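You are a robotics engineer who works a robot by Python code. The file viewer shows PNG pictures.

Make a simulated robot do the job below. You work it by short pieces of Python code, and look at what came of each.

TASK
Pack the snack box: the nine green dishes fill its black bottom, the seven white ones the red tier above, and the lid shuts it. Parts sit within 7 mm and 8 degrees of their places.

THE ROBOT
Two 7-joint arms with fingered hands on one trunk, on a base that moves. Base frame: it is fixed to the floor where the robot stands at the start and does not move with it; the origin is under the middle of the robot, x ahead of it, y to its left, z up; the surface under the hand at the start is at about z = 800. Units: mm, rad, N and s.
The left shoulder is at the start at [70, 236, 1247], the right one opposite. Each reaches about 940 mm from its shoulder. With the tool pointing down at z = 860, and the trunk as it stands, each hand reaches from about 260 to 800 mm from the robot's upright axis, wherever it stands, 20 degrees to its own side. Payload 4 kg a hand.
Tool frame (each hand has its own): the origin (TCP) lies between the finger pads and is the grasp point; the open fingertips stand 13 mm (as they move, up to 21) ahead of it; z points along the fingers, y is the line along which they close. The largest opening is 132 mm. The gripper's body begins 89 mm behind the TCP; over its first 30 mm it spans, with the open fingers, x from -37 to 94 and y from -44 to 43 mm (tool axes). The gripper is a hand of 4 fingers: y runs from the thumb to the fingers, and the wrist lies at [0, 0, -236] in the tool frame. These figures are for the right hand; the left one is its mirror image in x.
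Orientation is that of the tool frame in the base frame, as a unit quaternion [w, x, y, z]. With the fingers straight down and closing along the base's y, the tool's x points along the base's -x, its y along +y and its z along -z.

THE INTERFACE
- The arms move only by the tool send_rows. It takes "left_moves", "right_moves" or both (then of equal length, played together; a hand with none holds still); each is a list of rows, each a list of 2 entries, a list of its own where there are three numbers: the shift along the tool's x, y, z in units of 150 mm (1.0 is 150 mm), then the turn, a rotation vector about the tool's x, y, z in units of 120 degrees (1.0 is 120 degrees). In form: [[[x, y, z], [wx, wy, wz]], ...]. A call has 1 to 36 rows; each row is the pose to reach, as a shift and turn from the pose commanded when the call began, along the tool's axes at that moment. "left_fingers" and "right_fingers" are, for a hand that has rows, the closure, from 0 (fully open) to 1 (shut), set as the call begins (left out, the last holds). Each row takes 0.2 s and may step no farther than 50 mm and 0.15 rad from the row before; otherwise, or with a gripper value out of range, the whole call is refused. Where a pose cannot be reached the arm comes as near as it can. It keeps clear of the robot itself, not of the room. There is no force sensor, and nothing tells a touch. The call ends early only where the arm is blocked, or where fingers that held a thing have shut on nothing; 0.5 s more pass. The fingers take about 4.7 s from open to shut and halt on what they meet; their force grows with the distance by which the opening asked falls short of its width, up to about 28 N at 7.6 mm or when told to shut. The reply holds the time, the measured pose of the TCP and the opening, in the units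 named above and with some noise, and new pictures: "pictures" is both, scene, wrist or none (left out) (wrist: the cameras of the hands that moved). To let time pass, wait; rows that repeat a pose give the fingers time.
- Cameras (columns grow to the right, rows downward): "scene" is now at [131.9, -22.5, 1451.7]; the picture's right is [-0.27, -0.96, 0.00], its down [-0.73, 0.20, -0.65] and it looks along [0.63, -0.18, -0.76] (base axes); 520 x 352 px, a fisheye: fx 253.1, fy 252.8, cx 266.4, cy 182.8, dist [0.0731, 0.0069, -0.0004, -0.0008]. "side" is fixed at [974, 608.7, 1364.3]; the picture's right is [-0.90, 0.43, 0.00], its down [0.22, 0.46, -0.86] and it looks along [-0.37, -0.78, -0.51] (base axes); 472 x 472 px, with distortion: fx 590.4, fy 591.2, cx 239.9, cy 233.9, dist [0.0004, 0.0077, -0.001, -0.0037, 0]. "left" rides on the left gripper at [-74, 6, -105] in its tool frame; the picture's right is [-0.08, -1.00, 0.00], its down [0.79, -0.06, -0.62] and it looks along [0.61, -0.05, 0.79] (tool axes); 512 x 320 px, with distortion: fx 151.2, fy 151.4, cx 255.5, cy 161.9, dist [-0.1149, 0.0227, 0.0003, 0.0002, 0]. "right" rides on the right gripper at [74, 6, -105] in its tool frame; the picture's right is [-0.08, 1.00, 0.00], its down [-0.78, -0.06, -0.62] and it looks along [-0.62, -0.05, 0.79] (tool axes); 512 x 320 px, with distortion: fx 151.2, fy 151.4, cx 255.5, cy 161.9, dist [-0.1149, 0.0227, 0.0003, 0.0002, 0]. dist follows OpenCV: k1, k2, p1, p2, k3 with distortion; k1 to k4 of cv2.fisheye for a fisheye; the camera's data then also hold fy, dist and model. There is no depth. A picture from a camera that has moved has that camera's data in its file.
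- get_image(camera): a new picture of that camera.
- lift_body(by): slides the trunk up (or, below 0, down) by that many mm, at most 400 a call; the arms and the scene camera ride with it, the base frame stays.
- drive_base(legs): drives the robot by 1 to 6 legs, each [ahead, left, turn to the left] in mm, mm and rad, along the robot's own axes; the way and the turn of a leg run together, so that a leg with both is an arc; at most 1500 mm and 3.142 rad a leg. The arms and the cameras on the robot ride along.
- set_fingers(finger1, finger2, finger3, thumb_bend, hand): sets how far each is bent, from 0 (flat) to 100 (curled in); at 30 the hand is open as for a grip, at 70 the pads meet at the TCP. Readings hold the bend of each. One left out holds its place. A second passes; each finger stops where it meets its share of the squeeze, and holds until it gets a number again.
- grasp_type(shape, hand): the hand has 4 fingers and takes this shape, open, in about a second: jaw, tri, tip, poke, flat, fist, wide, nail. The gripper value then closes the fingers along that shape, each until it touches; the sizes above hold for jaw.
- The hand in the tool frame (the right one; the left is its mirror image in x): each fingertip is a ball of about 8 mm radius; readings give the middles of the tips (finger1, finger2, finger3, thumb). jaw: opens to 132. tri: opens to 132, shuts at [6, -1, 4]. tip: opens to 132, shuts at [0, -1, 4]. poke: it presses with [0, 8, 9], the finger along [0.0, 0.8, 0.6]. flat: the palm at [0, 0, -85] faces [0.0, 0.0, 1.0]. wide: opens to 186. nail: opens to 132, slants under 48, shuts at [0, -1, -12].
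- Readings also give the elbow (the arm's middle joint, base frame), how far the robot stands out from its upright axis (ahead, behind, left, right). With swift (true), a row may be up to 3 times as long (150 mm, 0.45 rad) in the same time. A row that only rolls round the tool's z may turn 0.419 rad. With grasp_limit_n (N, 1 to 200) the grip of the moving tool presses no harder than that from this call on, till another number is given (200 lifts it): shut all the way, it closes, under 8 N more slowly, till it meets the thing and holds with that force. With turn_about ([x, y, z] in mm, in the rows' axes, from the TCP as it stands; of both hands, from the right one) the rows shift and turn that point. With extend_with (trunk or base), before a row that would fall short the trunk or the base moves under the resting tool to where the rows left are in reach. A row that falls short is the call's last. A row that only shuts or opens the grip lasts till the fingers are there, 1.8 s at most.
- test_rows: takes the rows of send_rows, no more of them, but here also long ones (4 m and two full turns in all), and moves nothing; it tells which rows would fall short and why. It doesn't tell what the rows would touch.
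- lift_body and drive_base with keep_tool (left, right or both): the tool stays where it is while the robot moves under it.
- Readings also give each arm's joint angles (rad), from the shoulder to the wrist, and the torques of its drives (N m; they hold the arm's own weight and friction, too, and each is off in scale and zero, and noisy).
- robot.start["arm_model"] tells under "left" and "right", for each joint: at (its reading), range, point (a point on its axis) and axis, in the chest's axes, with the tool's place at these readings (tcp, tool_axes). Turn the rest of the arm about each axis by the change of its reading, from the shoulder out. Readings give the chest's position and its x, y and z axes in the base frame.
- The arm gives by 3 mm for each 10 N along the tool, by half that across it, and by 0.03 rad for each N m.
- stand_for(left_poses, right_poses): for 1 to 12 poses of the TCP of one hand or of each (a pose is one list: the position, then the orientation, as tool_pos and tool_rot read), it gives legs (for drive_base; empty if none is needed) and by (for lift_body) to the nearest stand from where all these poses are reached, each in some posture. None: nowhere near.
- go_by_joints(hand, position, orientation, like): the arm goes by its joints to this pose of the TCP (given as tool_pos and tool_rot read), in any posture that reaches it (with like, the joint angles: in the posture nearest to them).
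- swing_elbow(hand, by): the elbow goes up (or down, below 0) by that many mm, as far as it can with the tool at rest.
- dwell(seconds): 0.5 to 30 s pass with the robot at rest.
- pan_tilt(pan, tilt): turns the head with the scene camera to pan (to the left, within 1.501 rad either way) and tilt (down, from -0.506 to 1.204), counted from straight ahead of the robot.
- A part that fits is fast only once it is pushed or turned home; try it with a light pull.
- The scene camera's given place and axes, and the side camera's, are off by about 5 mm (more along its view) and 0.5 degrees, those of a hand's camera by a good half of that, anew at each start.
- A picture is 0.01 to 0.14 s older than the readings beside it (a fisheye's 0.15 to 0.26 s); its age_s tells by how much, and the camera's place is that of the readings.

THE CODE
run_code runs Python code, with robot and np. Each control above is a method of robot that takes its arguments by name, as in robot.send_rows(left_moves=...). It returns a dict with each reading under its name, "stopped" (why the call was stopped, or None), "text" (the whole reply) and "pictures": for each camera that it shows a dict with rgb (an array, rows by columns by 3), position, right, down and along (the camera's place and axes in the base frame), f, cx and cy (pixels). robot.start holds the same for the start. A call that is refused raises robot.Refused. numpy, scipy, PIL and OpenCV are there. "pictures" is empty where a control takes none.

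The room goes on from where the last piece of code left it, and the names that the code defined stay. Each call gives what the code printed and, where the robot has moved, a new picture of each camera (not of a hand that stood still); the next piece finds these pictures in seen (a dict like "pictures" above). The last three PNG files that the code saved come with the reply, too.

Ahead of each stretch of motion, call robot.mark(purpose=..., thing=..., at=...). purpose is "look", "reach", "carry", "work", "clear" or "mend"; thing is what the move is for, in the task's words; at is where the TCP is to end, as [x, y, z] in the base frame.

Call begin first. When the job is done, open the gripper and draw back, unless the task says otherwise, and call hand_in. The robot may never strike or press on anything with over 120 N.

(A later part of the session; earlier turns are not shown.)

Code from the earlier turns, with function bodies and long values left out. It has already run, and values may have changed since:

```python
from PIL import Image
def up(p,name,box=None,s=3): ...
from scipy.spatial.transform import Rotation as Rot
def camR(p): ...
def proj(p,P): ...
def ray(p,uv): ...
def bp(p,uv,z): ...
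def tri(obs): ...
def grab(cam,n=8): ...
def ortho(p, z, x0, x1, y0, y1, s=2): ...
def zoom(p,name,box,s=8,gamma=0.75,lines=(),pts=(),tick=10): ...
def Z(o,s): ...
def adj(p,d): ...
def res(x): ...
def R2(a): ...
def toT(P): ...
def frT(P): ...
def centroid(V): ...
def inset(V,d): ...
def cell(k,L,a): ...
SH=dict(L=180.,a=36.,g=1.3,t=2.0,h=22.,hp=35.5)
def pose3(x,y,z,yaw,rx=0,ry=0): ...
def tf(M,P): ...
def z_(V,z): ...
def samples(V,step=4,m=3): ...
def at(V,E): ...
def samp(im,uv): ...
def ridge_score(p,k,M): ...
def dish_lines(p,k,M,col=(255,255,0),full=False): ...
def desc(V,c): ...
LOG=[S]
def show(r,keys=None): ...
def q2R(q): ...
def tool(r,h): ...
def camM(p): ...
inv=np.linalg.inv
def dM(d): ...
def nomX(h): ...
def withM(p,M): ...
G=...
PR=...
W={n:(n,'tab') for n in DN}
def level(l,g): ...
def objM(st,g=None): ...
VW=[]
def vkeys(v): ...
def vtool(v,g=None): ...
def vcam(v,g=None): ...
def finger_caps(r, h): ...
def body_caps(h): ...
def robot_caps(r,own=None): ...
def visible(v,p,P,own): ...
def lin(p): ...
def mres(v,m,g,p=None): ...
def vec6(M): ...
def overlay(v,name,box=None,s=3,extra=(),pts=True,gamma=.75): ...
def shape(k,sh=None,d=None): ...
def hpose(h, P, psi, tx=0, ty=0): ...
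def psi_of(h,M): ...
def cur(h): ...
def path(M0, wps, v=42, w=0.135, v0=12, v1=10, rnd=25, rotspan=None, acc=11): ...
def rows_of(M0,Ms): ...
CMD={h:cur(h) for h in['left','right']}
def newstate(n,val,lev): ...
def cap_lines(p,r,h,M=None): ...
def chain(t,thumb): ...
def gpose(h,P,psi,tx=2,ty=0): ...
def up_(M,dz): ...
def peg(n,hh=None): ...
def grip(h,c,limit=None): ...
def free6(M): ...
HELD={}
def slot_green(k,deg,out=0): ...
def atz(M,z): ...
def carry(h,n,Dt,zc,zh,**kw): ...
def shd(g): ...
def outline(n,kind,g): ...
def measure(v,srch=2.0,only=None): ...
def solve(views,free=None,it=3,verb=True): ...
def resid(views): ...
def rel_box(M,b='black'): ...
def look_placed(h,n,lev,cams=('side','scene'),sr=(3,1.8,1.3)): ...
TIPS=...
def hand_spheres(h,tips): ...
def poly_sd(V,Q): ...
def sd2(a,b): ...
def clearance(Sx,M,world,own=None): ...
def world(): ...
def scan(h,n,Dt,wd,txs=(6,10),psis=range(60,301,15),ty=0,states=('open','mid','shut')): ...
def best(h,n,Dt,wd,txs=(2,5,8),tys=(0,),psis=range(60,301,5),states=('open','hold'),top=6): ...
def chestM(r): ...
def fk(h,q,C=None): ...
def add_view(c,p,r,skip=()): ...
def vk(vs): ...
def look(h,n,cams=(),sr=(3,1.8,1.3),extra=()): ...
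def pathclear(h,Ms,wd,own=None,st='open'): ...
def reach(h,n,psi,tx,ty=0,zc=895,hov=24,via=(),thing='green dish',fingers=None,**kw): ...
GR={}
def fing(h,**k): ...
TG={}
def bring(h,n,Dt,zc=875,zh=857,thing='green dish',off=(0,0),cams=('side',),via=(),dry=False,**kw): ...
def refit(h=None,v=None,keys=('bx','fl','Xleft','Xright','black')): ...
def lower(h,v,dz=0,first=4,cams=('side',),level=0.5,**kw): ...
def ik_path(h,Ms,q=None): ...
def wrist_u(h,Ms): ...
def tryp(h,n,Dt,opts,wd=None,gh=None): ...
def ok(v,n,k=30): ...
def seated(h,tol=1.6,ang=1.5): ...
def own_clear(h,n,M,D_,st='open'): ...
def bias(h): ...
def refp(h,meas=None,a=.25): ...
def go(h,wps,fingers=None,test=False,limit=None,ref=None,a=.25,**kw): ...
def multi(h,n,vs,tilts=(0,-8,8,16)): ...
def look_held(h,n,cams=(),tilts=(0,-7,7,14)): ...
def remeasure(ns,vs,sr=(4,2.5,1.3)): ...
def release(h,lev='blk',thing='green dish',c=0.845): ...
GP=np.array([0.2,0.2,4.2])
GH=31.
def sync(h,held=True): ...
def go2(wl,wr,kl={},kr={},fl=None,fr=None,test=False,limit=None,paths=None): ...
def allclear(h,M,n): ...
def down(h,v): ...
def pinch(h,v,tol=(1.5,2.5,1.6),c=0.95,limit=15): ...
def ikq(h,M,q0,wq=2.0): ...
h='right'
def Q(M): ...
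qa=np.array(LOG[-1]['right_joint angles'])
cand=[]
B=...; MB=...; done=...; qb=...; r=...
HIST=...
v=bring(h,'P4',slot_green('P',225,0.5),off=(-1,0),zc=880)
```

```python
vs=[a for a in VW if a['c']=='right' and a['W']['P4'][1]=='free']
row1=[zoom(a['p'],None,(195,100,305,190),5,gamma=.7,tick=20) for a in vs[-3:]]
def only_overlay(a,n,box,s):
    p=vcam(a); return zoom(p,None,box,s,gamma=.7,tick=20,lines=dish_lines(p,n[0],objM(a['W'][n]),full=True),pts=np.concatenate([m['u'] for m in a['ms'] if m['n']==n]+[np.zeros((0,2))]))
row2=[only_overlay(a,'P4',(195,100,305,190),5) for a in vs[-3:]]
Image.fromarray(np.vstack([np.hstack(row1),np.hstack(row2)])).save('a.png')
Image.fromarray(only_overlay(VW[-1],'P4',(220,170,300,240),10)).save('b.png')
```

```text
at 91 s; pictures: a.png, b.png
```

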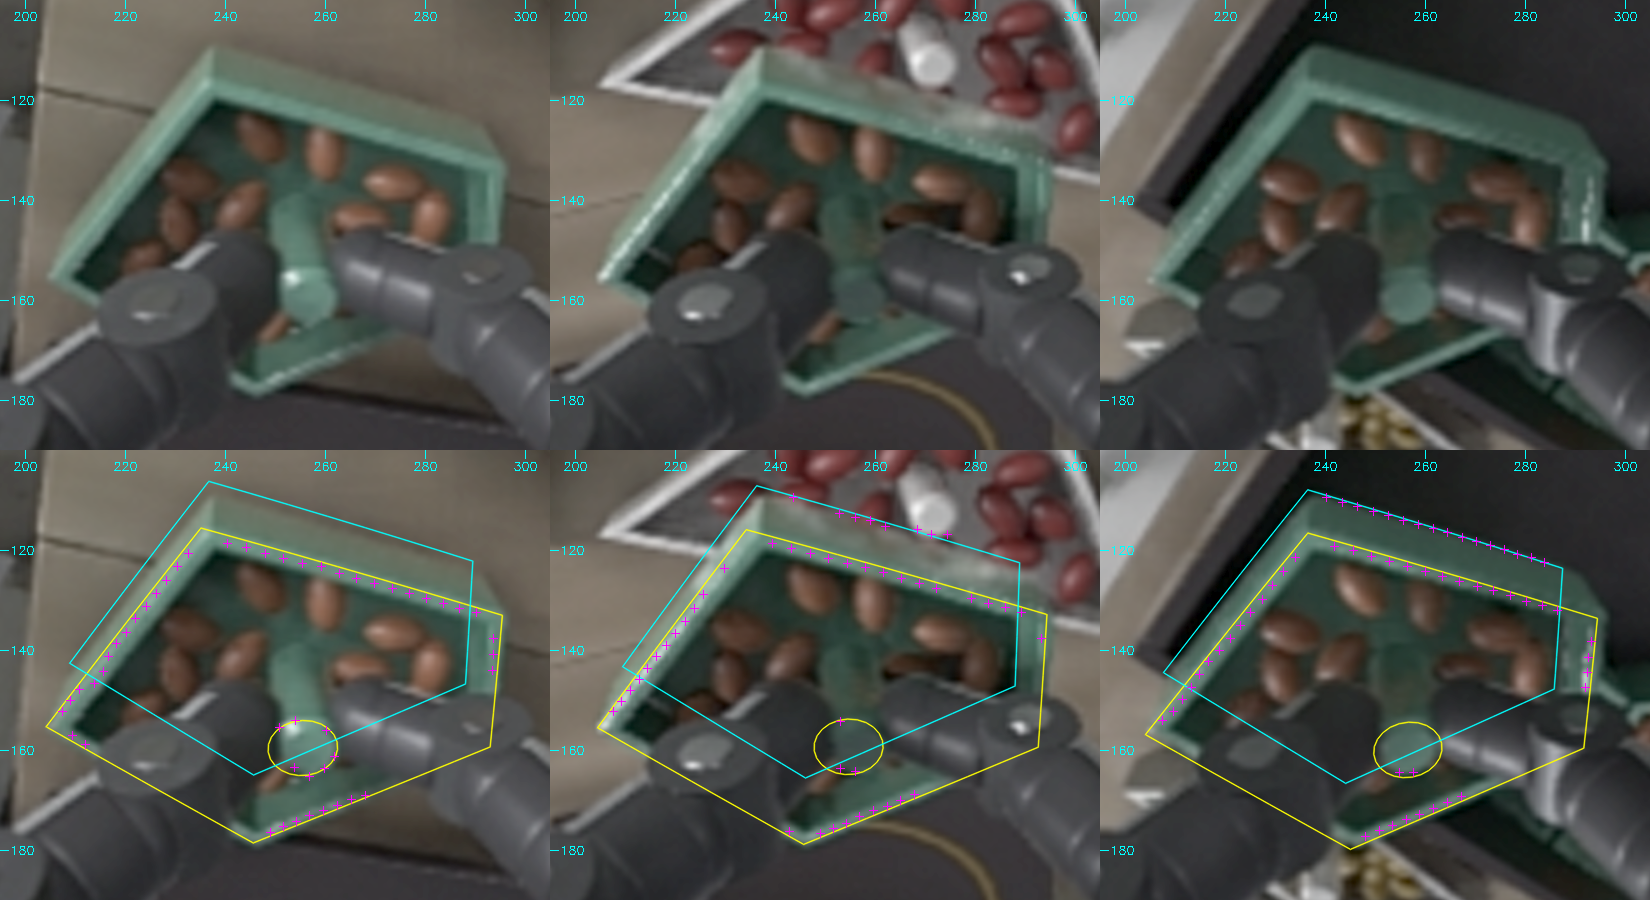

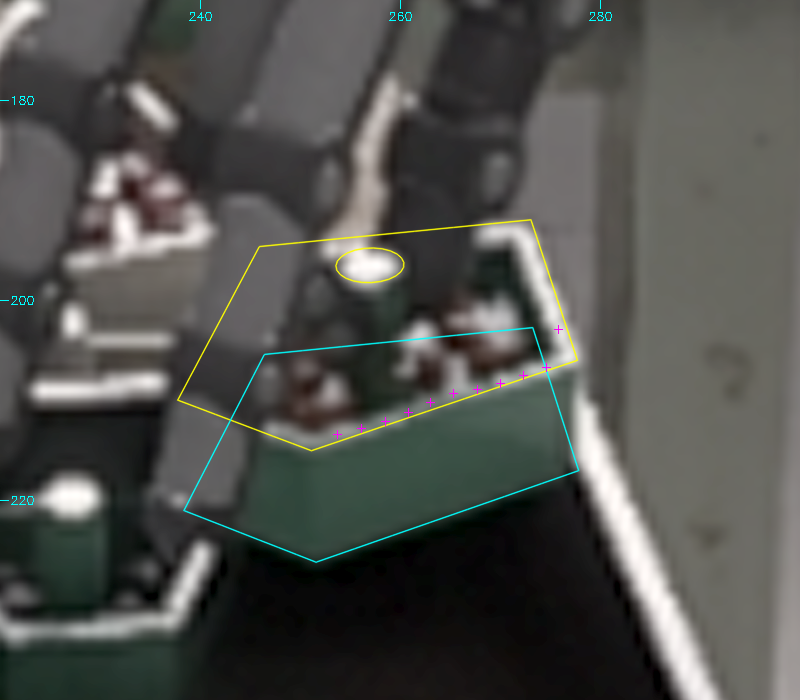

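```python
import re
def objM(st,g=None):
    g=g or G; v=g[st[0]]
    if st[1]=='free': return pose3(*v)
    if st[1]=='hold': return pose3(*v)@pose3(0,0,-31,0)
    return pose3(v[0],v[1],level(st[1],g),v[2])
_outline=outline
def outline(n,kind,g):
    if kind=='rin': s=shd(g); return shape(n[0],s,g['pr'][1]),s['h']
    if kind=='rout': s=shd(g); return shape(n[0],s,0),s['h']
    return _outline(n,kind,g)
def visible(v,p,P,own):
    o=p['position']; d=o-P; Ld=np.linalg.norm(d,axis=1); d=d/Ld[:,None]; ok=np.ones(len(P),bool); px=Ld/p['f']
    if 'caps' not in v: v['caps']=robot_caps(v['r'],v['c'])
    if 'sph' not in v: v['sph']=np.array([[*c,q] for a,b,q in v['caps'] for c in np.linspace(a,b,max(2,int(np.linalg.norm(b-a)/q*2)+1))])
    C=v['sph'][:,:3]; t=np.clip(((C[None]-P[:,None])*d[:,None]).sum(-1),0,Ld[:,None])
    ok&=(np.linalg.norm(P[:,None]+d[:,None]*t[...,None]-C[None],axis=-1)>v['sph'][:,3]+.3+1.6*np.linalg.norm(C-o,axis=1)/p['f']).all(1)
    ts=np.arange(3,130,1.5); Qq=P[:,None]+d[:,None]*ts[None,:,None]
    for n,st in v['W'].items():
        Mo=objM(st)
        if np.linalg.norm(Qq[:,::6,:2]-Mo[:2,3],axis=-1).min()>(145 if n in('black','red','lid') else 100): continue
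        Ql=tf(inv(Mo),Qq)
        if n in('black','red'):
            m=np.abs(Ql[...,:2]).max(-1); b=G['bx']; mg=(-.7 if n==own else 1.0*px[:,None])
            ok&=~((m<b[0]+mg)&((m>b[0]-b[1]-mg)|(Ql[...,2]<5))&(Ql[...,2]<b[2]+mg)&(Ql[...,2]>0)).any(1)
        elif n=='lid':
            if n!=own: ok&=~((np.abs(Ql[...,:2]).max(-1)<97)&(Ql[...,2]<6)&(Ql[...,2]>0)).any(1)
        else:
            ok&=~((np.hypot(Ql[...,0],Ql[...,1])<6.3+1.5*px[:,None])&(Ql[...,2]<SH['hp']+.9*np.minimum(px[:,None],1))&(Ql[...,2]>0)).any(1)
            if n!=own:
                V=shape(n[0],d=-1); E=np.roll(V,-1,0)-V; N=np.c_[-E[:,1],E[:,0]]
                ok&=~(((Ql[...,:2]@N.T)>(V*N).sum(1)).all(-1)&(Ql[...,2]<SH['h'])&(Ql[...,2]>0)).any(1)
    u=proj(p,P); H,Wd=p['rgb'].shape[:2]
    ok&=(u[:,0]>5)&(u[:,0]<Wd-6)&(u[:,1]>5)&(u[:,1]<(238 if v['c'] in('left','right') else H-6))
    return ok
_measure=measure
def step_edges(v,p,n,st,kind,srch,E,cond,wscale=1.):
    M=objM(st); V,z=outline(n,kind,G); P,T=at(V,E); N=np.c_[T[:,1],-T[:,0]]; Pw=tf(M,z_(P,z))
    facing=((p['position']-Pw)*(z_(N,0)@M[:3,:3].T)).sum(1)/np.linalg.norm(p['position']-Pw,axis=1); ok_=visible(v,p,Pw,n)&cond(facing)
    if not ok_.any(): return
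    E,P,T,N,Pw=E[ok_],P[ok_],T[ok_],N[ok_],Pw[ok_]
    u=proj(p,Pw); t=proj(p,tf(M,z_(P+T,z)))-u; t/=np.linalg.norm(t,axis=1)[:,None]; nn=np.c_[t[:,1],-t[:,0]]
    sc_=((proj(p,tf(M,z_(P+N,z)))-u)*nn).sum(1); nn*=np.sign(sc_)[:,None]; sc_=np.abs(sc_)
    K=int(srch*10); gx=np.arange(-K-16,K+17)*.1; xs=np.arange(-16,17)*.1; f=xs*np.exp(-xs**2/.9); f/=np.abs(f).sum()/2
    prof=np.mean([samp(v['p']['rgb'],u[:,None]+nn[:,None]*gx[None,:,None]+t[:,None]*j) for j in(-1,0,1)],0)
    rg=np.linalg.norm(np.einsum('nock,k->noc',np.lib.stride_tricks.sliding_window_view(prof,33,axis=1),f),axis=-1)/1.7; j=rg.argmax(1); mx=rg.max(1)
    good=(mx>(3.5 if n=='lid' else 8))&(j>1)&(j<2*K-1)
    if good.any(): v['ms'].append(dict(n=n,st=st,kind=kind,E=E[good],u=(u+nn*((j-K)*.1)[:,None])[good],nn=nn[good],w=wscale*np.clip(mx/20,.3,1)[good],sc=sc_[good]))
def measure(v,srch=2.0,only=None):
    _measure(v,srch,[n for n in (v['W'] if only is None else only) if n!='lid']); p=vcam(v)
    for n,st in v['W'].items():
        if (only is not None and n not in only) or n in('black','red','lid') or st[1]!='hold': continue
        px=np.linalg.norm(objM(st)[:3,3]-p['position'])/p['f']; E=samples(shape(n[0],d=0),3,3*max(1,px))
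        if px<1.3: step_edges(v,p,n,st,'rin',min(srch,1.5),samples(shape(n[0],d=2),3,3),lambda f:f>0.05,.8)
        elif px<2.2 and srch<2.5 and px>1.5: step_edges(v,p,n,st,'bot',srch,E,lambda f:f>0.25,.6)
def hold6(M): return free6(M@pose3(0,0,31,0))
def multi(h,n,vs,tilts=(0,),sig=(.6,1.0)):
    k=W[n][0]; v=vs[0]; M=vtool(v); out=[]
    for i,a in enumerate((0,)+tuple(tilts)):
        pg=tf(HELD[h],[0,0,31]); Hn=dM(np.r_[0,0,0,np.radians(a),0,0])@HELD[h]; Hn[:3,3]+=pg-tf(Hn,[0,0,31])
        G[k]=hold6(M@Hn); PR[k]=(G[k].copy(),np.r_[[sig[0]]*3,[np.radians(sig[1])]*3] if i==0 else np.array([3,3,1.5,.06,.08,.08]))
        for s_ in (3,2,1.3):
            for b in vs: measure(b,s_,only=[n])
            sd=solve(vs,free=[k],it=3,verb=False)
        sc=sum((np.exp(-(mres(b,m,G)/m['w']/1.5)**2/2)*m['w']).sum() for b in vs for m in b['ms'] if m['n']==n); out.append((sc*(1.2 if i==0 else 1),sc,G[k].copy(),PR[k]))
    _,sc,G[k],PR[k]=max(out,key=lambda o:o[0])
    for b in vs: measure(b,1.3)
    sd=solve(vs,free=[k]+vk(vs),it=3,verb=False)
    new=inv(vtool(v))@objM(W[n]); d=vec6(inv(HELD[h])@new); HELD[h]=new
    print('held',n,'scores',[round(o[1]) for o in out],'sd',sd[k][:3].round(1),np.degrees(sd[k][3:]).round(1),'| turned in hand',np.degrees(d[3:]).round(1),'peg in tool',tf(new,[0,0,GH]).round(1),'axis',np.degrees(np.arcsin(new[:2,2])).round(1),'dv',G['v%d'%v['i']][:3].round(1))
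def look_held(h,n,cams=(),tilts=(0,-7,7),sig=(.6,1.0),vs=None):
    k=newstate(n,hold6(cur(h)@HELD[h]),'hold')
    if vs is None: vs=[add_view(c,grab(c,3),LOG[-1]) for c in (h,)+tuple(cams)]
    for a in vs: a['W'][n]=W[n]; a['ms']=[]
    for s_ in (3,1.5):
        for a in vs: measure(a,s_,only=[m for m in W if m!=n])
        solve(vs,free=vk(vs),it=3,verb=False)
    multi(h,n,vs,tilts,sig); return vs[0]
def look_pinched(h,n,st0,v=None):
    k=newstate(n,G[st0[0]].copy(),st0[1]); PR[k]=(G[k].copy(),np.array([1.5,1.5,.015]))
    v=v or add_view(h,grab(h,3),LOG[-1]); v['W'][n]=W[n]; v['ms']=[]
    for s_ in (3.5,2,1.3): measure(v,s_); solve([v],free=[k]+vk([v]),it=3,verb=False)
    HELD[h]=inv(vtool(v))@objM(W[n]); d=G[k]-PR[k][0]; r_=np.concatenate([mres(v,m,G) for m in v['ms'] if m['n']==n])
    print('pinched',n,'slid',d[:2].round(1),np.degrees(d[2]).round(1),'peg in tool',tf(HELD[h],[0,0,GH]).round(1),'fit',len(r_),np.median(np.abs(r_)).round(2)); return v
def pinch(h,v,tol=(1.6,2.8,1.9),c=1.0,limit=18):
    n=GR[h][0]; e=tf(inv(vtool(v)),peg(n))-GP
    assert (np.abs(e)<[3,4,3.5]).all(), e
    if not (np.abs(e)<tol).all():
        go(h,[vtool(v)@dM(np.r_[e*.55,0,0,0])],ref=vtool(v),a=1); v=look(h,n); e=tf(inv(vtool(v)),peg(n))-GP; assert (np.abs(e)<tol).all(), e
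    r=grip(h,c,limit); assert 7<r[h+'_grip_width']<12
    return look_pinched(h,n,W[n])
st0=[a for a in VW if a['c']=='right' and a['W']['P4'][1]=='tab'][-1]['W']['P4']
look_pinched(h,'P4',st0,vs[-3])
v=look_held(h,'P4',vs=VW[-2:]); print(rel_box(objM(W['P4'])))
Image.fromarray(np.hstack([only_overlay(v,'P4',(195,100,305,190),6),only_overlay(VW[-1],'P4',(220,175,300,235),9)])).save('a.png')
```

```text
pinched P4 slid [ 0.2 -0.2] -0.5 peg in tool [-0.6 -0.7  3.7] fit 59 1.16
held P4 scores [88, 88, 88, 89] sd [0.1 0.2 0.2] [0.3 0.3 0.5] | turned in hand [ 0.6 -1.3  0.6] peg in tool [-1.4 -0.3  3.8] axis [0.3 5.4] dv [-0.1 -0.1  0.8]
[-53.  -55.9  55.1 223.2  -2.8   3. ]
at 91 s; pictures: a.png
```

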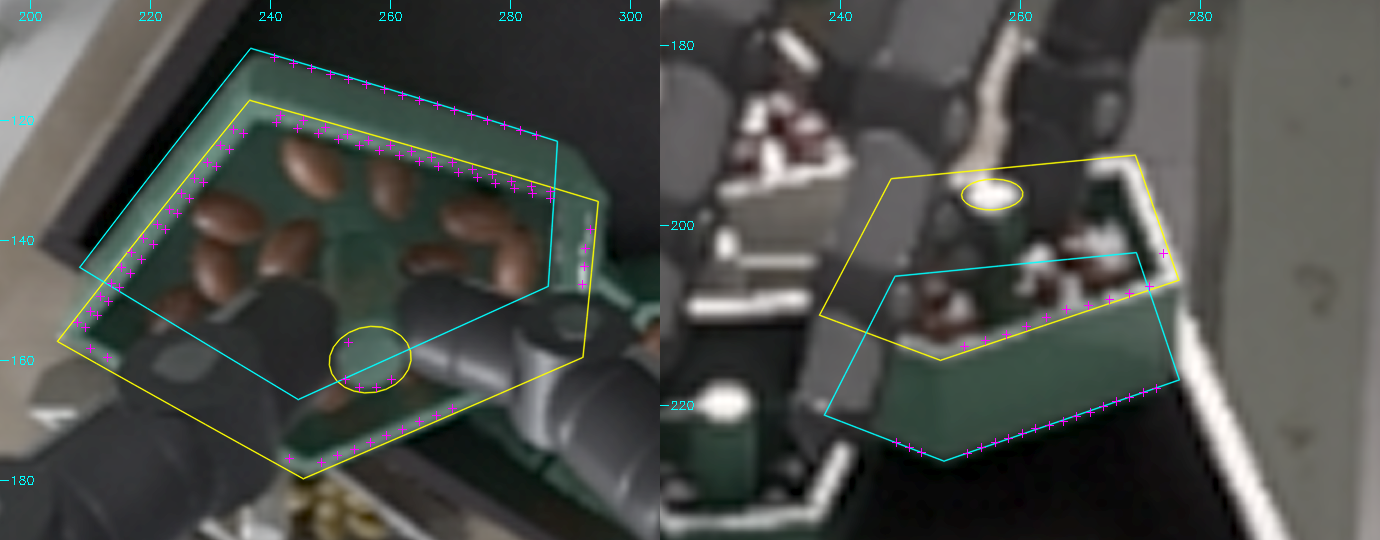

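```python
def look_placed(h,n,lev,cams=('side','scene'),sr=(3,1.8,1.3)):
    g=free6(objM(W[n])); k=newstate(n,[g[0],g[1],g[3]],lev)
    vs=[add_view(c,grab(c,3),LOG[-1]) for c in (h,)+tuple(cams)]
    for s_ in sr:
        for a in vs: measure(a,s_)
        sd=solve(vs,free=[k]+vk(vs),it=3,verb=False)
    print('placed',n,rel_box(objM(W[n]),'red' if lev=='red' else 'black'),sd.get(k),'dv',G['v%d'%vs[0]['i']]); return vs[0]
TG[h]=('P4',slot_green('P',225,0.5)); print(allclear(h,TG[h][1]@inv(HELD[h]),'P4'))
v=lower(h,v,dz=-0.4,first=2,level=.9)
overlay(v,'a.png',(160,60,360,220),4,gamma=.5)
seated(h); v=release(h)
```

```text
[(4.2, 'black:10'), (7.7, 'black:10'), (7.7, 'black:10')]
9 rows; stopped None T [579.9 -46.1 843.1] psi 135.9 err [0.1 0.2 1.5] [-0.08  0.03 -0.12] tips [[-0.5, 9.8, 4.3], [0.2, -12.9, 3.1]] q [ 1.65  0.55 -2.02  2.38 -1.17 -0.32  2.53]
held P4 scores [57, 57, 53, 56] sd [0.2 0.1 0.2] [0.4 0.4 0.5] | turned in hand [-0.1 -0.6  0. ] peg in tool [-1.3 -0.2  3.9] axis [0.2 6. ] dv [ 0.7 -0.3  0.7]
in box [-55.5 -54.    7.4 225.   -0.7   0.8] want [-54.4 -54.4   7.  225.   -0.   -0. ]
off [ 0.4 -1.1  0.3] [-0.  -0.1 -1.1]
grip None 95.2 20.7 [[22.8, 101.6, -11.7], [0.4, 18.1, 4.6], [-22.6, 102.4, -11.8], [0.9, -19.8, 4.1]] [579.6 -46.2 842.6]
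placed P4 [-55.2 -53.6   7.  224.7  -0.   -0. ] [0.167 0.131 0.008] dv [ 0.856 -0.426  1.153  0.     0.001 -0.001]
at 95 s; pictures: scene, right, side, a.png
```

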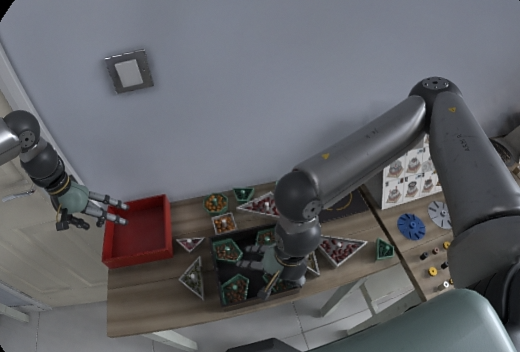

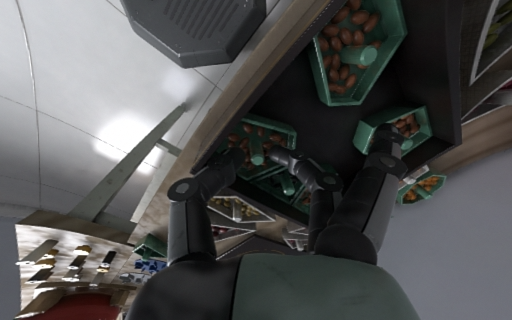

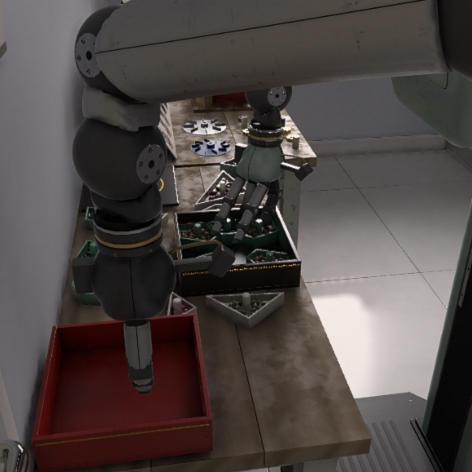

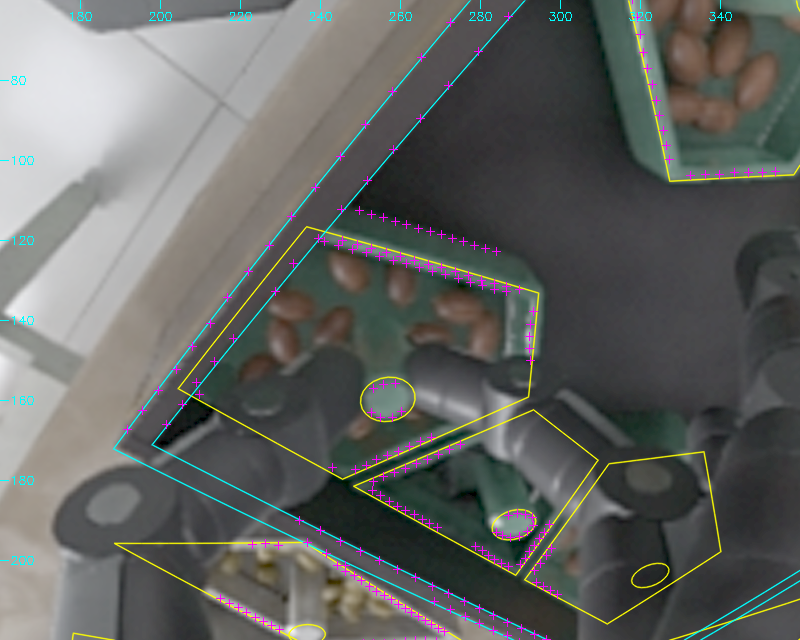

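```python
def body_caps(h):
    s=1 if h=='right' else -1; A=np.array
    return [(A([0,-4,-120.]),A([0,4,-120.]),40),(A([0,0,-140.]),A([0,0,-310.]),41),(A([40*s,3,-118.]),A([80*s,6,-113.]),16),(A([-38*s,0,-118.]),A([-38*s,0,-135.]),15)]
HS={(h_,k):hand_spheres(h_,t) for h_ in['left','right'] for k,t in TIPS.items()}
def search(h,n,Dt,wd,psis,txs,tys,states=('open','mid','hold','shut'),gh=32,top=6,show_=True):
    D0_=wd[n]; Sx=np.unique(np.concatenate([HS[h,k] for k in states]),axis=0); o=[]; rot=np.degrees(free6(inv(D0_)@Dt)[3])
    for ps in psis:
        for tx in txs:
            for ty in tys:
                M=gpose(h,tf(D0_,[0,0,gh]),ps,tx,ty); a=clearance(Sx,M,wd,n)
                if a[0]>0:
                    b=clearance(Sx,Dt@inv(D0_)@M,wd,n); c=float(own_clear(h,n,M,D0_)[0]); o.append((min(a[0],b[0],c+2),ps,round(ps+rot),tx,ty,a,b,c))
    o=sorted(o)[::-1][:top]
    if show_:
        print(h,n,'rot',round(rot))
        for c in o: print('  ',c)
    return o
wd=world()
search(h,'K4',slot_green('K',90,.3),wd,range(250,285,4),(7,9,11,13),(-6,-3,0,3,6))
search(h,'K2',slot_green('K',0,.3),wd,range(174,205,4),(7,9,11,13),(3,6,9,12))
search(h,'K3',slot_green('K',180,.3),wd,range(210,245,4),(5,7,9,11,13,15),(6,9,12,15,18,22))
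search(h,'K3',slot_green('K',180,.3),wd,range(210,245,4),(3,5,7,9),(6,9,12,15),states=('open',));
```

```text
right K4 rot 32
   (2.8, 266, 298, 11, 6, (19.9, 'table:11'), (2.8, 'black:10'), 1.2)
   (2.4, 262, 294, 11, 6, (19.9, 'table:11'), (4.3, 'P1:11'), 0.4)
   (2.4, 262, 294, 11, 3, (19.9, 'table:11'), (3.3, 'black:8'), 0.4)
   (2.2, 266, 298, 13, 6, (19.2, 'table:11'), (2.2, 'black:10'), 0.9)
   (2.2, 266, 298, 9, 6, (20.6, 'table:11'), (2.2, 'black:8'), 1.6)
   (2.1, 262, 294, 13, 6, (19.2, 'table:11'), (4.0, 'P1:11'), 0.1)
right K2 rot 16
   (4.0, 194, 210, 9, 12, (8.4, 'O:8'), (4.2, 'black:10'), 2.0)
   (3.6, 194, 210, 11, 12, (8.1, 'wall:15'), (3.6, 'black:10'), 1.6)
   (3.4, 194, 210, 9, 9, (5.4, 'wall:15'), (3.4, 'black:10'), 2.0)
   (3.1, 194, 210, 13, 12, (7.6, 'wall:15'), (3.1, 'black:10'), 1.3)
   (3.1, 190, 206, 9, 12, (8.7, 'O:2'), (4.2, 'black:8'), 1.1)
   (3.0, 190, 206, 9, 9, (6.0, 'wall:15'), (3.0, 'black:8'), 1.1)
right K3 rot -67
   (-0.0, 226, 159, 13, 12, (1.6, 'wall:13'), (-0.0, 'black:10'), -0.7)
   (-1.0, 234, 167, 15, 22, (0.8, 'wall:9'), (-1.0, 'black:10'), -2.3)
   (-1.0, 222, 155, 11, 9, (1.7, 'wall:15'), (-1.0, 'black:2'), 0.4)
   (-1.1, 230, 163, 13, 15, (1.0, 'wall:9'), (-1.1, 'black:2'), -1.4)
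   (-1.1, 214, 147, 7, 6, (2.1, 'wall:15'), (-1.1, 'black:2'), 2.9)
   (-1.2, 226, 159, 13, 15, (2.6, 'wall:9'), (-1.2, 'black:10'), -0.7)
right K3 rot -67
   (2.7, 222, 155, 5, 6, (3.4, 'wall:9'), (2.7, 'black:2'), 1.7)
   (2.3, 226, 159, 7, 12, (3.1, 'wall:9'), (2.3, 'black:10'), 0.6)
   (2.3, 226, 159, 7, 9, (2.3, 'wall:9'), (3.3, 'black:10'), 0.6)
   (2.3, 222, 155, 7, 6, (2.3, 'wall:15'), (2.5, 'black:10'), 1.2)
   (2.2, 226, 159, 5, 9, (2.8, 'wall:9'), (2.2, 'black:2'), 1.1)
   (2.0, 230, 163, 7, 15, (2.5, 'wall:9'), (3.1, 'P4:11'), 0.0)
at 95 s; pictures: none, as the robot has not moved
```

```python
GH=32.
v=reach(h,'K4',265,9,5,zc=885,hov=22); overlay(v,'a.png',(100,20,400,240),3,gamma=.55); ok(v,'K4',25)
v=down(h,v); v=pinch(h,v,tol=(1.6,2.8,1.5))
r=fing(h,finger1=0,finger3=0); v=look_pinched(h,'K4',W['K4'])
overlay(v,'b.png',(150,60,350,200),4,gamma=.55);
```

```text
path (6.0, 'P4:11') every row is in reach
22 rows; stopped None T [ 570.8 -362.3  858.2] psi 265.0 err [ 0.3 -0.9 -0. ] [ 0.02 -0.09 -0.04] tips [[0.4, 18.1, 4.6], [0.9, -19.8, 4.1]] q [ 1.76  1.51 -2.05  2.06 -1.38  0.04 -0.94]
look K4 pts 63 moved [-0.3  0.7] 0.3 peg in tool [ 0.  -1.1 26.2] dv [ 0.855 -0.885 -0.092  0.001  0.001  0.   ]
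Traceback (most recent call last):
  File "code68", line 3, in <module>
    v=reach(h,'K4',265,9,5,zc=885,hov=22); overlay(v,'a.png',(100,20,400,240),3,gamma=.55); ok(v,'K4',25)
                                                                                            ~~^^^^^^^^^^^
  File "code38", line 8, in ok
    assert len(r_)>=k and np.median(np.abs(r_))<.6 and np.abs(G[kk]-PR[kk][0])[:2].max()<1.5,(len(r_),np.median(np.abs(r_)))
           ^^^^^^^^^^^^^^^^^^^^^^^^^^^^^^^^^^^^^^^^^^^^^^^^^^^^^^^^^^^^^^^^^^^^^^^^^^^^^^^^^
AssertionError: (63, np.float64(0.7338511942944512))
at 101 s; pictures: scene, right, side, a.png
```

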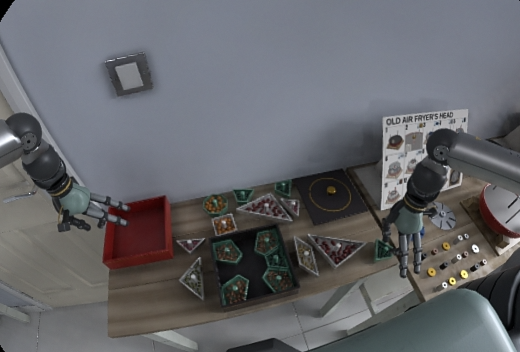

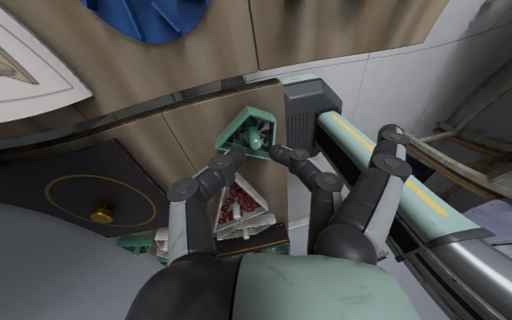

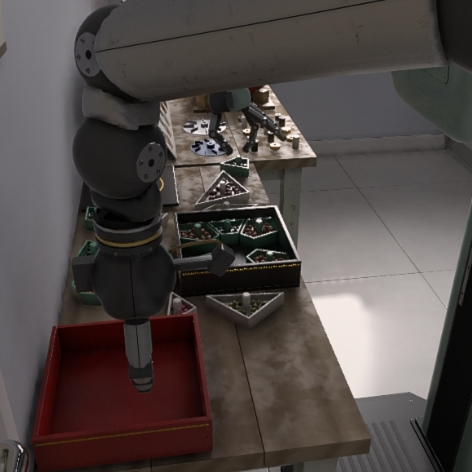

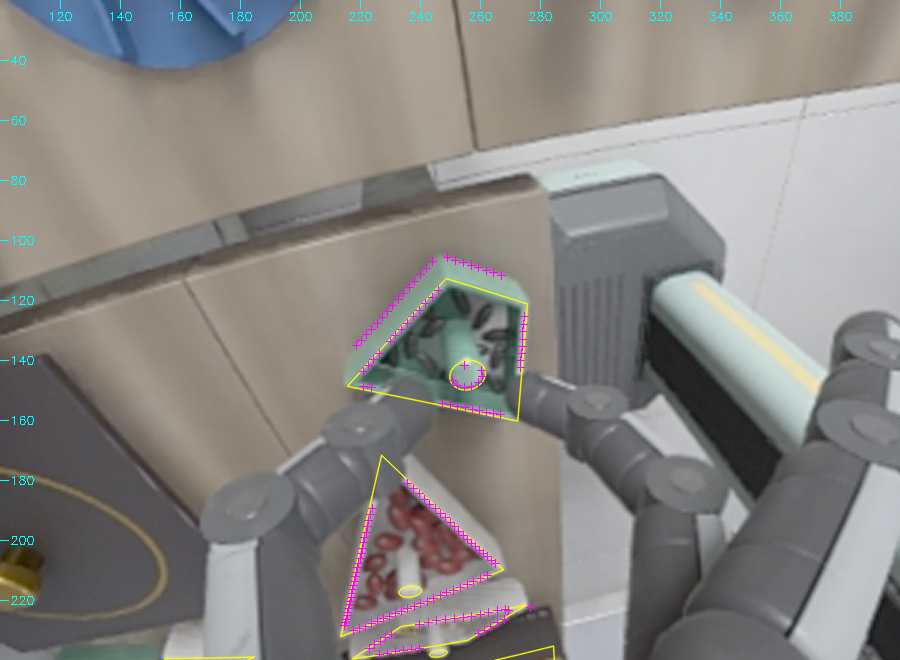

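```python
def ok(v,n,k=25):
    ms=[m for m in v['ms'] if m['n']==n]; r_=np.concatenate([mres(v,m,G) for m in ms]); kk=W[n][0]
    assert len(r_)>=k and np.median(np.abs(r_))<1.1 and np.abs(G[kk]-PR[kk][0])[:2].max()<1.5,(len(r_),np.median(np.abs(r_)))
v=down(h,v); v=pinch(h,v,tol=(1.6,2.8,1.5))
r=fing(h,finger1=0,finger3=0); v=look_pinched(h,'K4',W['K4'])
overlay(v,'b.png',(150,60,350,200),4,gamma=.7);
```

```text
clear [(20.6, 'table:11'), (22.3, 'table:11'), (22.3, 'table:11')] own rim (np.float64(1.3), 11)
4 rows; stopped None T [ 569.9 -360.1  836. ] psi 265.0 err [0.5 0.7 0.1] [ 0.11 -0.03 -0.04] tips [[0.4, 18.1, 4.6], [0.9, -19.8, 4.1]] q [ 1.71  1.49 -2.07  2.04 -1.31  0.01 -0.95]
look K4 pts 51 moved [-0.   0.3] 0.8 peg in tool [0.2 0.3 4.7] dv [ 0.527  0.162 -0.776  0.     0.001  0.   ]
grip None 103.4 9.2 [[23.3, 92.2, -4.3], [-0.8, 9.7, 4.3], [-23.4, 92.3, -4.0], [0.1, -12.7, 3.4]] [ 569.7 -360.2  835.9]
pinched K4 slid [0.1 0.2] -1.0 peg in tool [0.2 0.5 3.9] fit 45 0.35
fing None 104.4 104.8 [0.0, 69.0, 0.0, 67.0] [[23.1, 103.2, -13.5], [-0.8, 9.7, 4.3], [-23.3, 103.5, -13.4], [0.1, -12.7, 3.4]]
pinched K4 slid [-0.  0.] -0.3 peg in tool [0.2 0.5 4. ] fit 45 0.37
at 104 s; pictures: scene, right, side, b.png
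```

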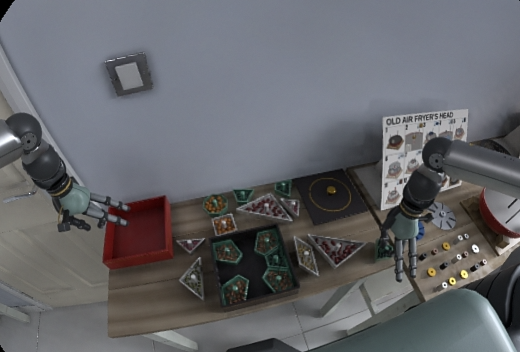

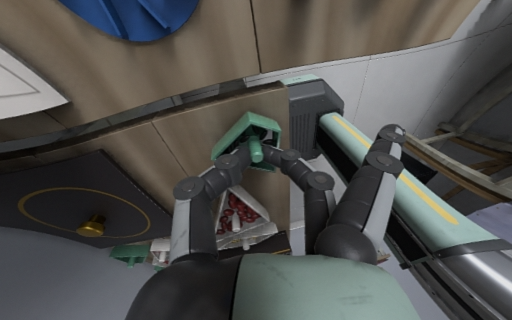

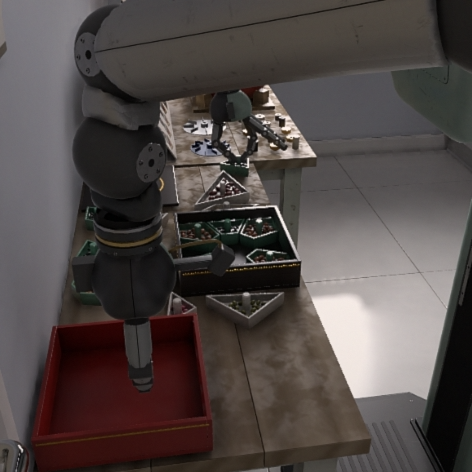

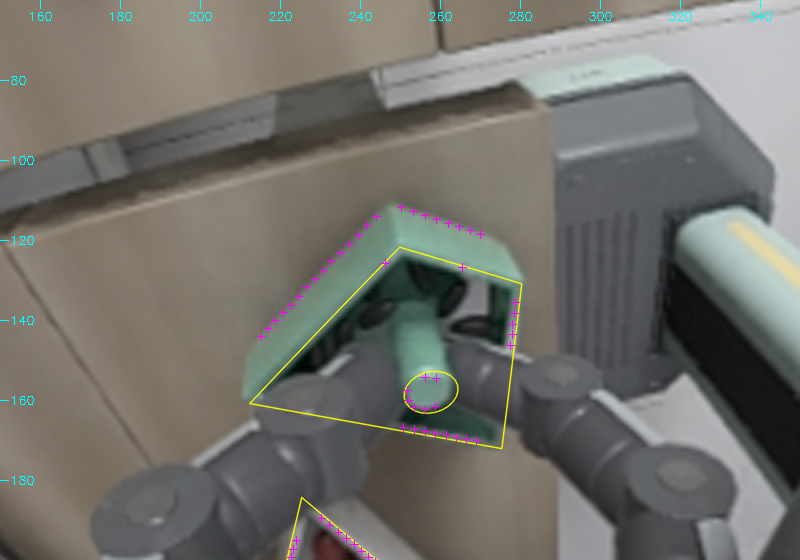

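```python
def poly_w(n,M,z=0): return tf(M,z_(shape(n[0],d=0),z))[:,:2]
def gaps(n,M,lev,wd=None):
    wd=wd or world(); b='black' if lev=='blk' else 'red'; Bi=inv(wd[b]); out={}
    for z in (0,23):
        A=poly_w(n,Bi@M,z); out['wall']=min(out.get('wall',99),G['bx'][0]-G['bx'][1]-np.abs(A).max())
        for m,O in wd.items():
            if m==n or m in('black','red','lid') or abs((Bi@O)[2,3]-7)>2 or np.abs((Bi@O)[:2,3]).max()>90: continue
            Bp=poly_w(m,Bi@O); d=min(poly_sd(Bp,A).min(),poly_sd(A,Bp).min())
            if d<9: out[m]=min(out.get(m,99),d)
    return {k:round(float(x),1) for k,x in out.items()}
def slotK(n,deg):
    c=[(min(x for k,x in gaps(n,slot_green('K',deg,.3)@pose3(0,t,0,0),'blk').items() if k!='wall'),t) for t in np.arange(-2,2,.1)]
    Dt=slot_green('K',deg,.3)@pose3(0,max(c)[1],0,0); print('slot gaps',gaps(n,Dt,'blk')); return Dt
v=bring(h,'K4',slotK('K4',90),off=(-1,0),cams=('side','scene')); print(LOG[-1]['right_fingertips'])
overlay(v,'a.png',(100,20,400,240),3.5,gamma=.55);
```

```text
slot gaps {'wall': 1.8, 'P1': 2.3, 'P3': 2.2}
path (27.7, 'table:11') (7.5, 'black:0') every row is in reach at place (3.5, 'black:10')
19 rows; stopped None T [632.   72.2 890.6] psi 297.3 err [-3.9  2.8 -2.3] [ 0.23 -0.21  0.19] tips [[-0.8, 9.7, 4.3], [0.1, -12.7, 3.4]] q [ 1.79  0.17 -1.97  1.9  -1.12  0.26 -0.32]
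held K4 scores [79, 79, 80, 79] sd [0.1 0.1 0.2] [0.3 0.4 0.4] | turned in hand [ 0.7 -0.3 -0.6] peg in tool [1.6 0.2 2.7] axis [-4.4  8.5] dv [ 0.3 -1.3 -0. ]
in box [-2.3 64.2 55.5 89.7  0.6  0.6] want [ 0.2 64.2  7.  90.   0.   0. ]
[[23.1, 103.2, -13.5], [-0.8, 9.7, 4.3], [-23.3, 103.5, -13.4], [0.1, -12.7, 3.4]]
at 110 s; pictures: scene, right, side, a.png
```

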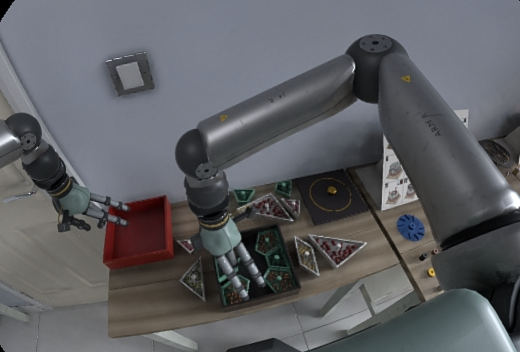

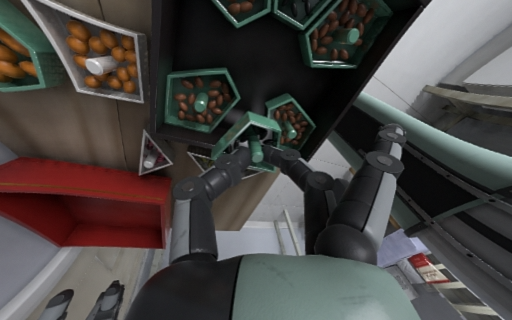

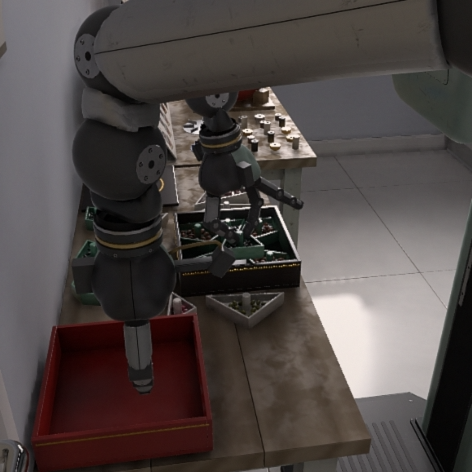

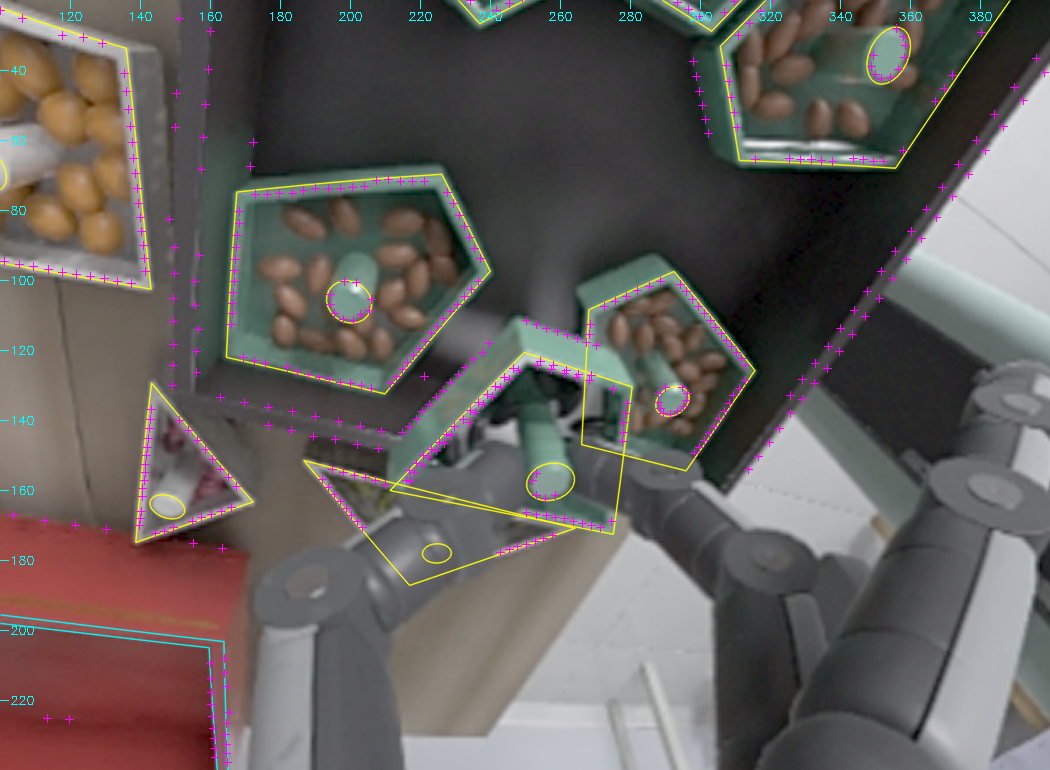

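```python
for x in HIST:
    if x[0]=='right': print(toT(x[1][:3,3]).round(),(x[2][:3,3]-x[1][:3,3]).round(1),np.degrees(Rot.from_matrix(x[2][:3,:3]@x[1][:3,:3].T).as_rotvec()).round(2))
for a in VW[-3:]:
    for m in a['ms']:
        if m['n']=='K4':
            r_=-mres(a,m,G)*.35/m['w']; print(a['c'],m['kind'],{int(e):(int((m['E'][:,0]==e).sum()),round(float(np.median(r_[m['E'][:,0]==e])),2)) for e in np.unique(m['E'][:,0])})
u=proj(vcam(VW[-1]),peg('K4')).round(); u2=proj(vcam(VW[-2]),peg('K4')).round()
Image.fromarray(np.hstack([only_overlay(v,'K4',(200,100,290,190),6),only_overlay(VW[-2],'K4',(u2[0]-30,u2[1]-20,u2[0]+30,u2[1]+40),9),only_overlay(VW[-1],'K4',(u[0]-30,u[1]-30,u[0]+30,u[1]+30),9)])).save('a.png')
```

```text
[ 625. -260.  922.] [0.1 0.1 0. ] [ 0.07 -0.19  0.04]
[582. -46. 891.] [ 0.7 -0.7 -0.4] [ 0.    0.17 -0.1 ]
[579. -46. 842.] [ 0.5 -0.3  1. ] [-0.03  0.13 -0.18]
[ 570. -361.  858.] [ 0.1 -1.   0.5] [ 0.01 -0.   -0.17]
[ 569. -360.  836.] [ 0.9 -0.3  0.4] [ 0.09 -0.   -0.18]
[635.  71. 892.] [-2.3  1.9 -1.6] [ 0.27 -0.19  0.04]
right rim {0: (15, 0.31), 1: (9, -0.67), 2: (6, 0.02), 3: (5, 0.02)}
right top {0: (1, 0.08), 2: (1, -0.32), 16: (1, -0.29), 18: (1, -0.4), 22: (1, 0.08)}
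right bot {0: (13, -0.29), 3: (8, -0.73)}
right rin {0: (14, 0.06), 3: (6, -0.17)}
side rim {0: (4, 0.49), 1: (13, -0.08), 2: (7, 0.01)}
side bot {1: (9, -0.5)}
scene rim {1: (5, -0.08)}
at 110 s; pictures: a.png
```

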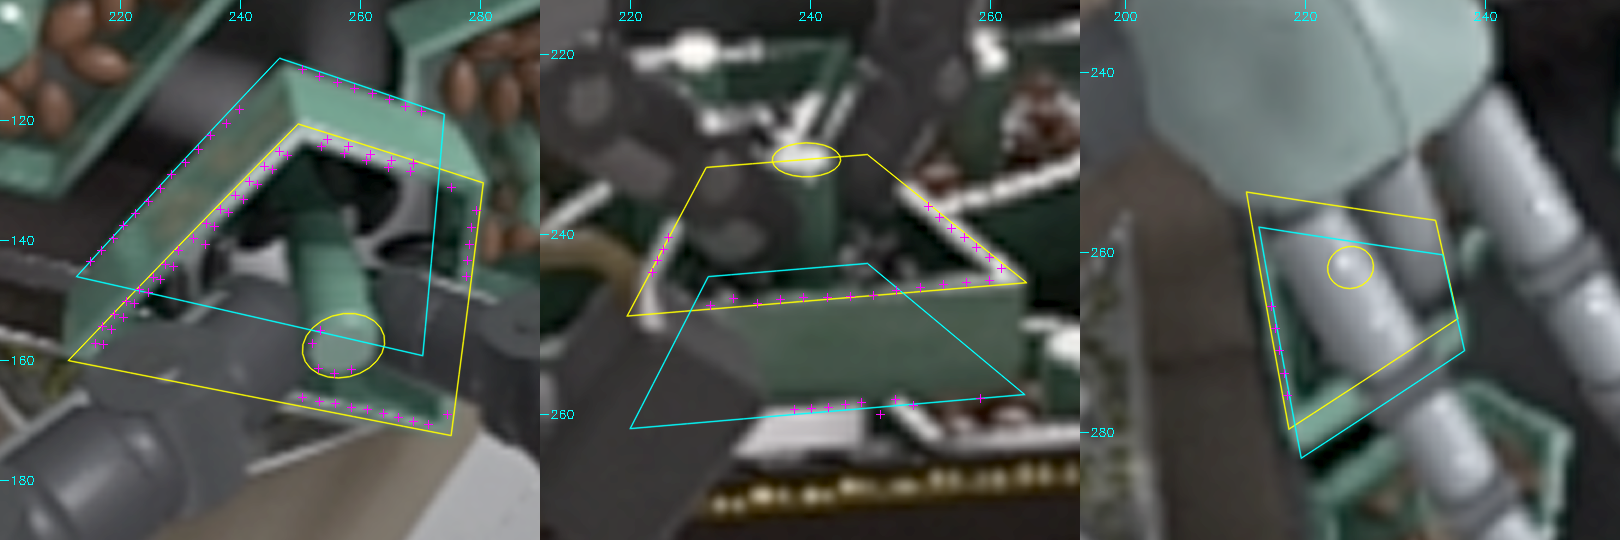

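```python
def rows2(h,M0,Ms):
    Rc=CMD[h][:3,:3] if h=='right' else M0[:3,:3]; out=[]
    for M in Ms:
        d=np.r_[Rc.T@(M[:3,3]-M0[:3,3]),Rot.from_matrix(M0[:3,:3].T@M[:3,:3]).as_rotvec()]; out.append([(d[:3]/150).tolist(),(d[3:]/np.radians(120)).tolist()])
    return out,CMD[h]@dM(d)
def go(h,wps,fingers=None,test=False,limit=None,ref=None,a=.3,**kw):
    M0=refp(h,ref,a); Ms=path(M0,wps,**kw); rows,Cn=rows2(h,M0,Ms); ar={h+'_moves':rows}
    if test: print(len(Ms),robot.test_rows(**ar)['text']); return Ms
    if fingers is not None: ar[h+'_fingers']=fingers
    if limit: ar['grasp_limit_n']=limit
    r=robot.send_rows(**ar); LOG.append(r); CMD[h]=Cn; M=cur(h); HIST.append((h,CMD[h].copy(),M))
    er=lambda A:np.degrees(Rot.from_matrix(M[:3,:3]@A[:3,:3].T).as_rotvec()).round(2)
    print(len(Ms),'rows; stopped',r['stopped'],'T',toT(M[:3,3]).round(1),'psi',psi_of(h,M).round(1),'err',(M[:3,3]-Ms[-1][:3,3]).round(1),er(Ms[-1]),'vs cmd',(M[:3,3]-Cn[:3,3]).round(1),'q',np.round(r[h+'_joint angles'],2))
    assert r['stopped'] is None and np.linalg.norm(M[:3,3]-Ms[-1][:3,3])<7, r['text']
    return r
TG[h]=('K4',TG[h][1]@pose3(-.5,0,0,0))
v=lower(h,v,dz=27,first=2,level=.7,a=.5,v1=6); print(gaps('K4',objM(W['K4']),'blk'))
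overlay(v,'a.png',(160,60,360,220),4,gamma=.6);
```

```text
4 rows; stopped None T [636.3  71.6 870.4] psi 297.7 err [ 0.6 -0.9  1.5] [-0.3   0.27  0.2 ] vs cmd [0.1 0.  0.6] q [ 1.77  0.14 -2.02  1.87 -1.1   0.24 -0.34]
held K4 scores [66, 67, 67, 67] sd [0.1 0.1 0.2] [0.3 0.4 0.4] | turned in hand [ 1.2  0.2 -0.1] peg in tool [1.6 0.2 2.7] axis [-4.1  7.3] dv [-0.1 -0.4 -0.2]
in box [ 0.7 62.9 35.7 90.1 -0.4  1.6] want [ 0.2 63.7  7.  90.   0.   0. ]
{'wall': 2.8, 'P1': 0.9, 'P3': 2.2}
at 111 s; pictures: scene, right, side, a.png
```

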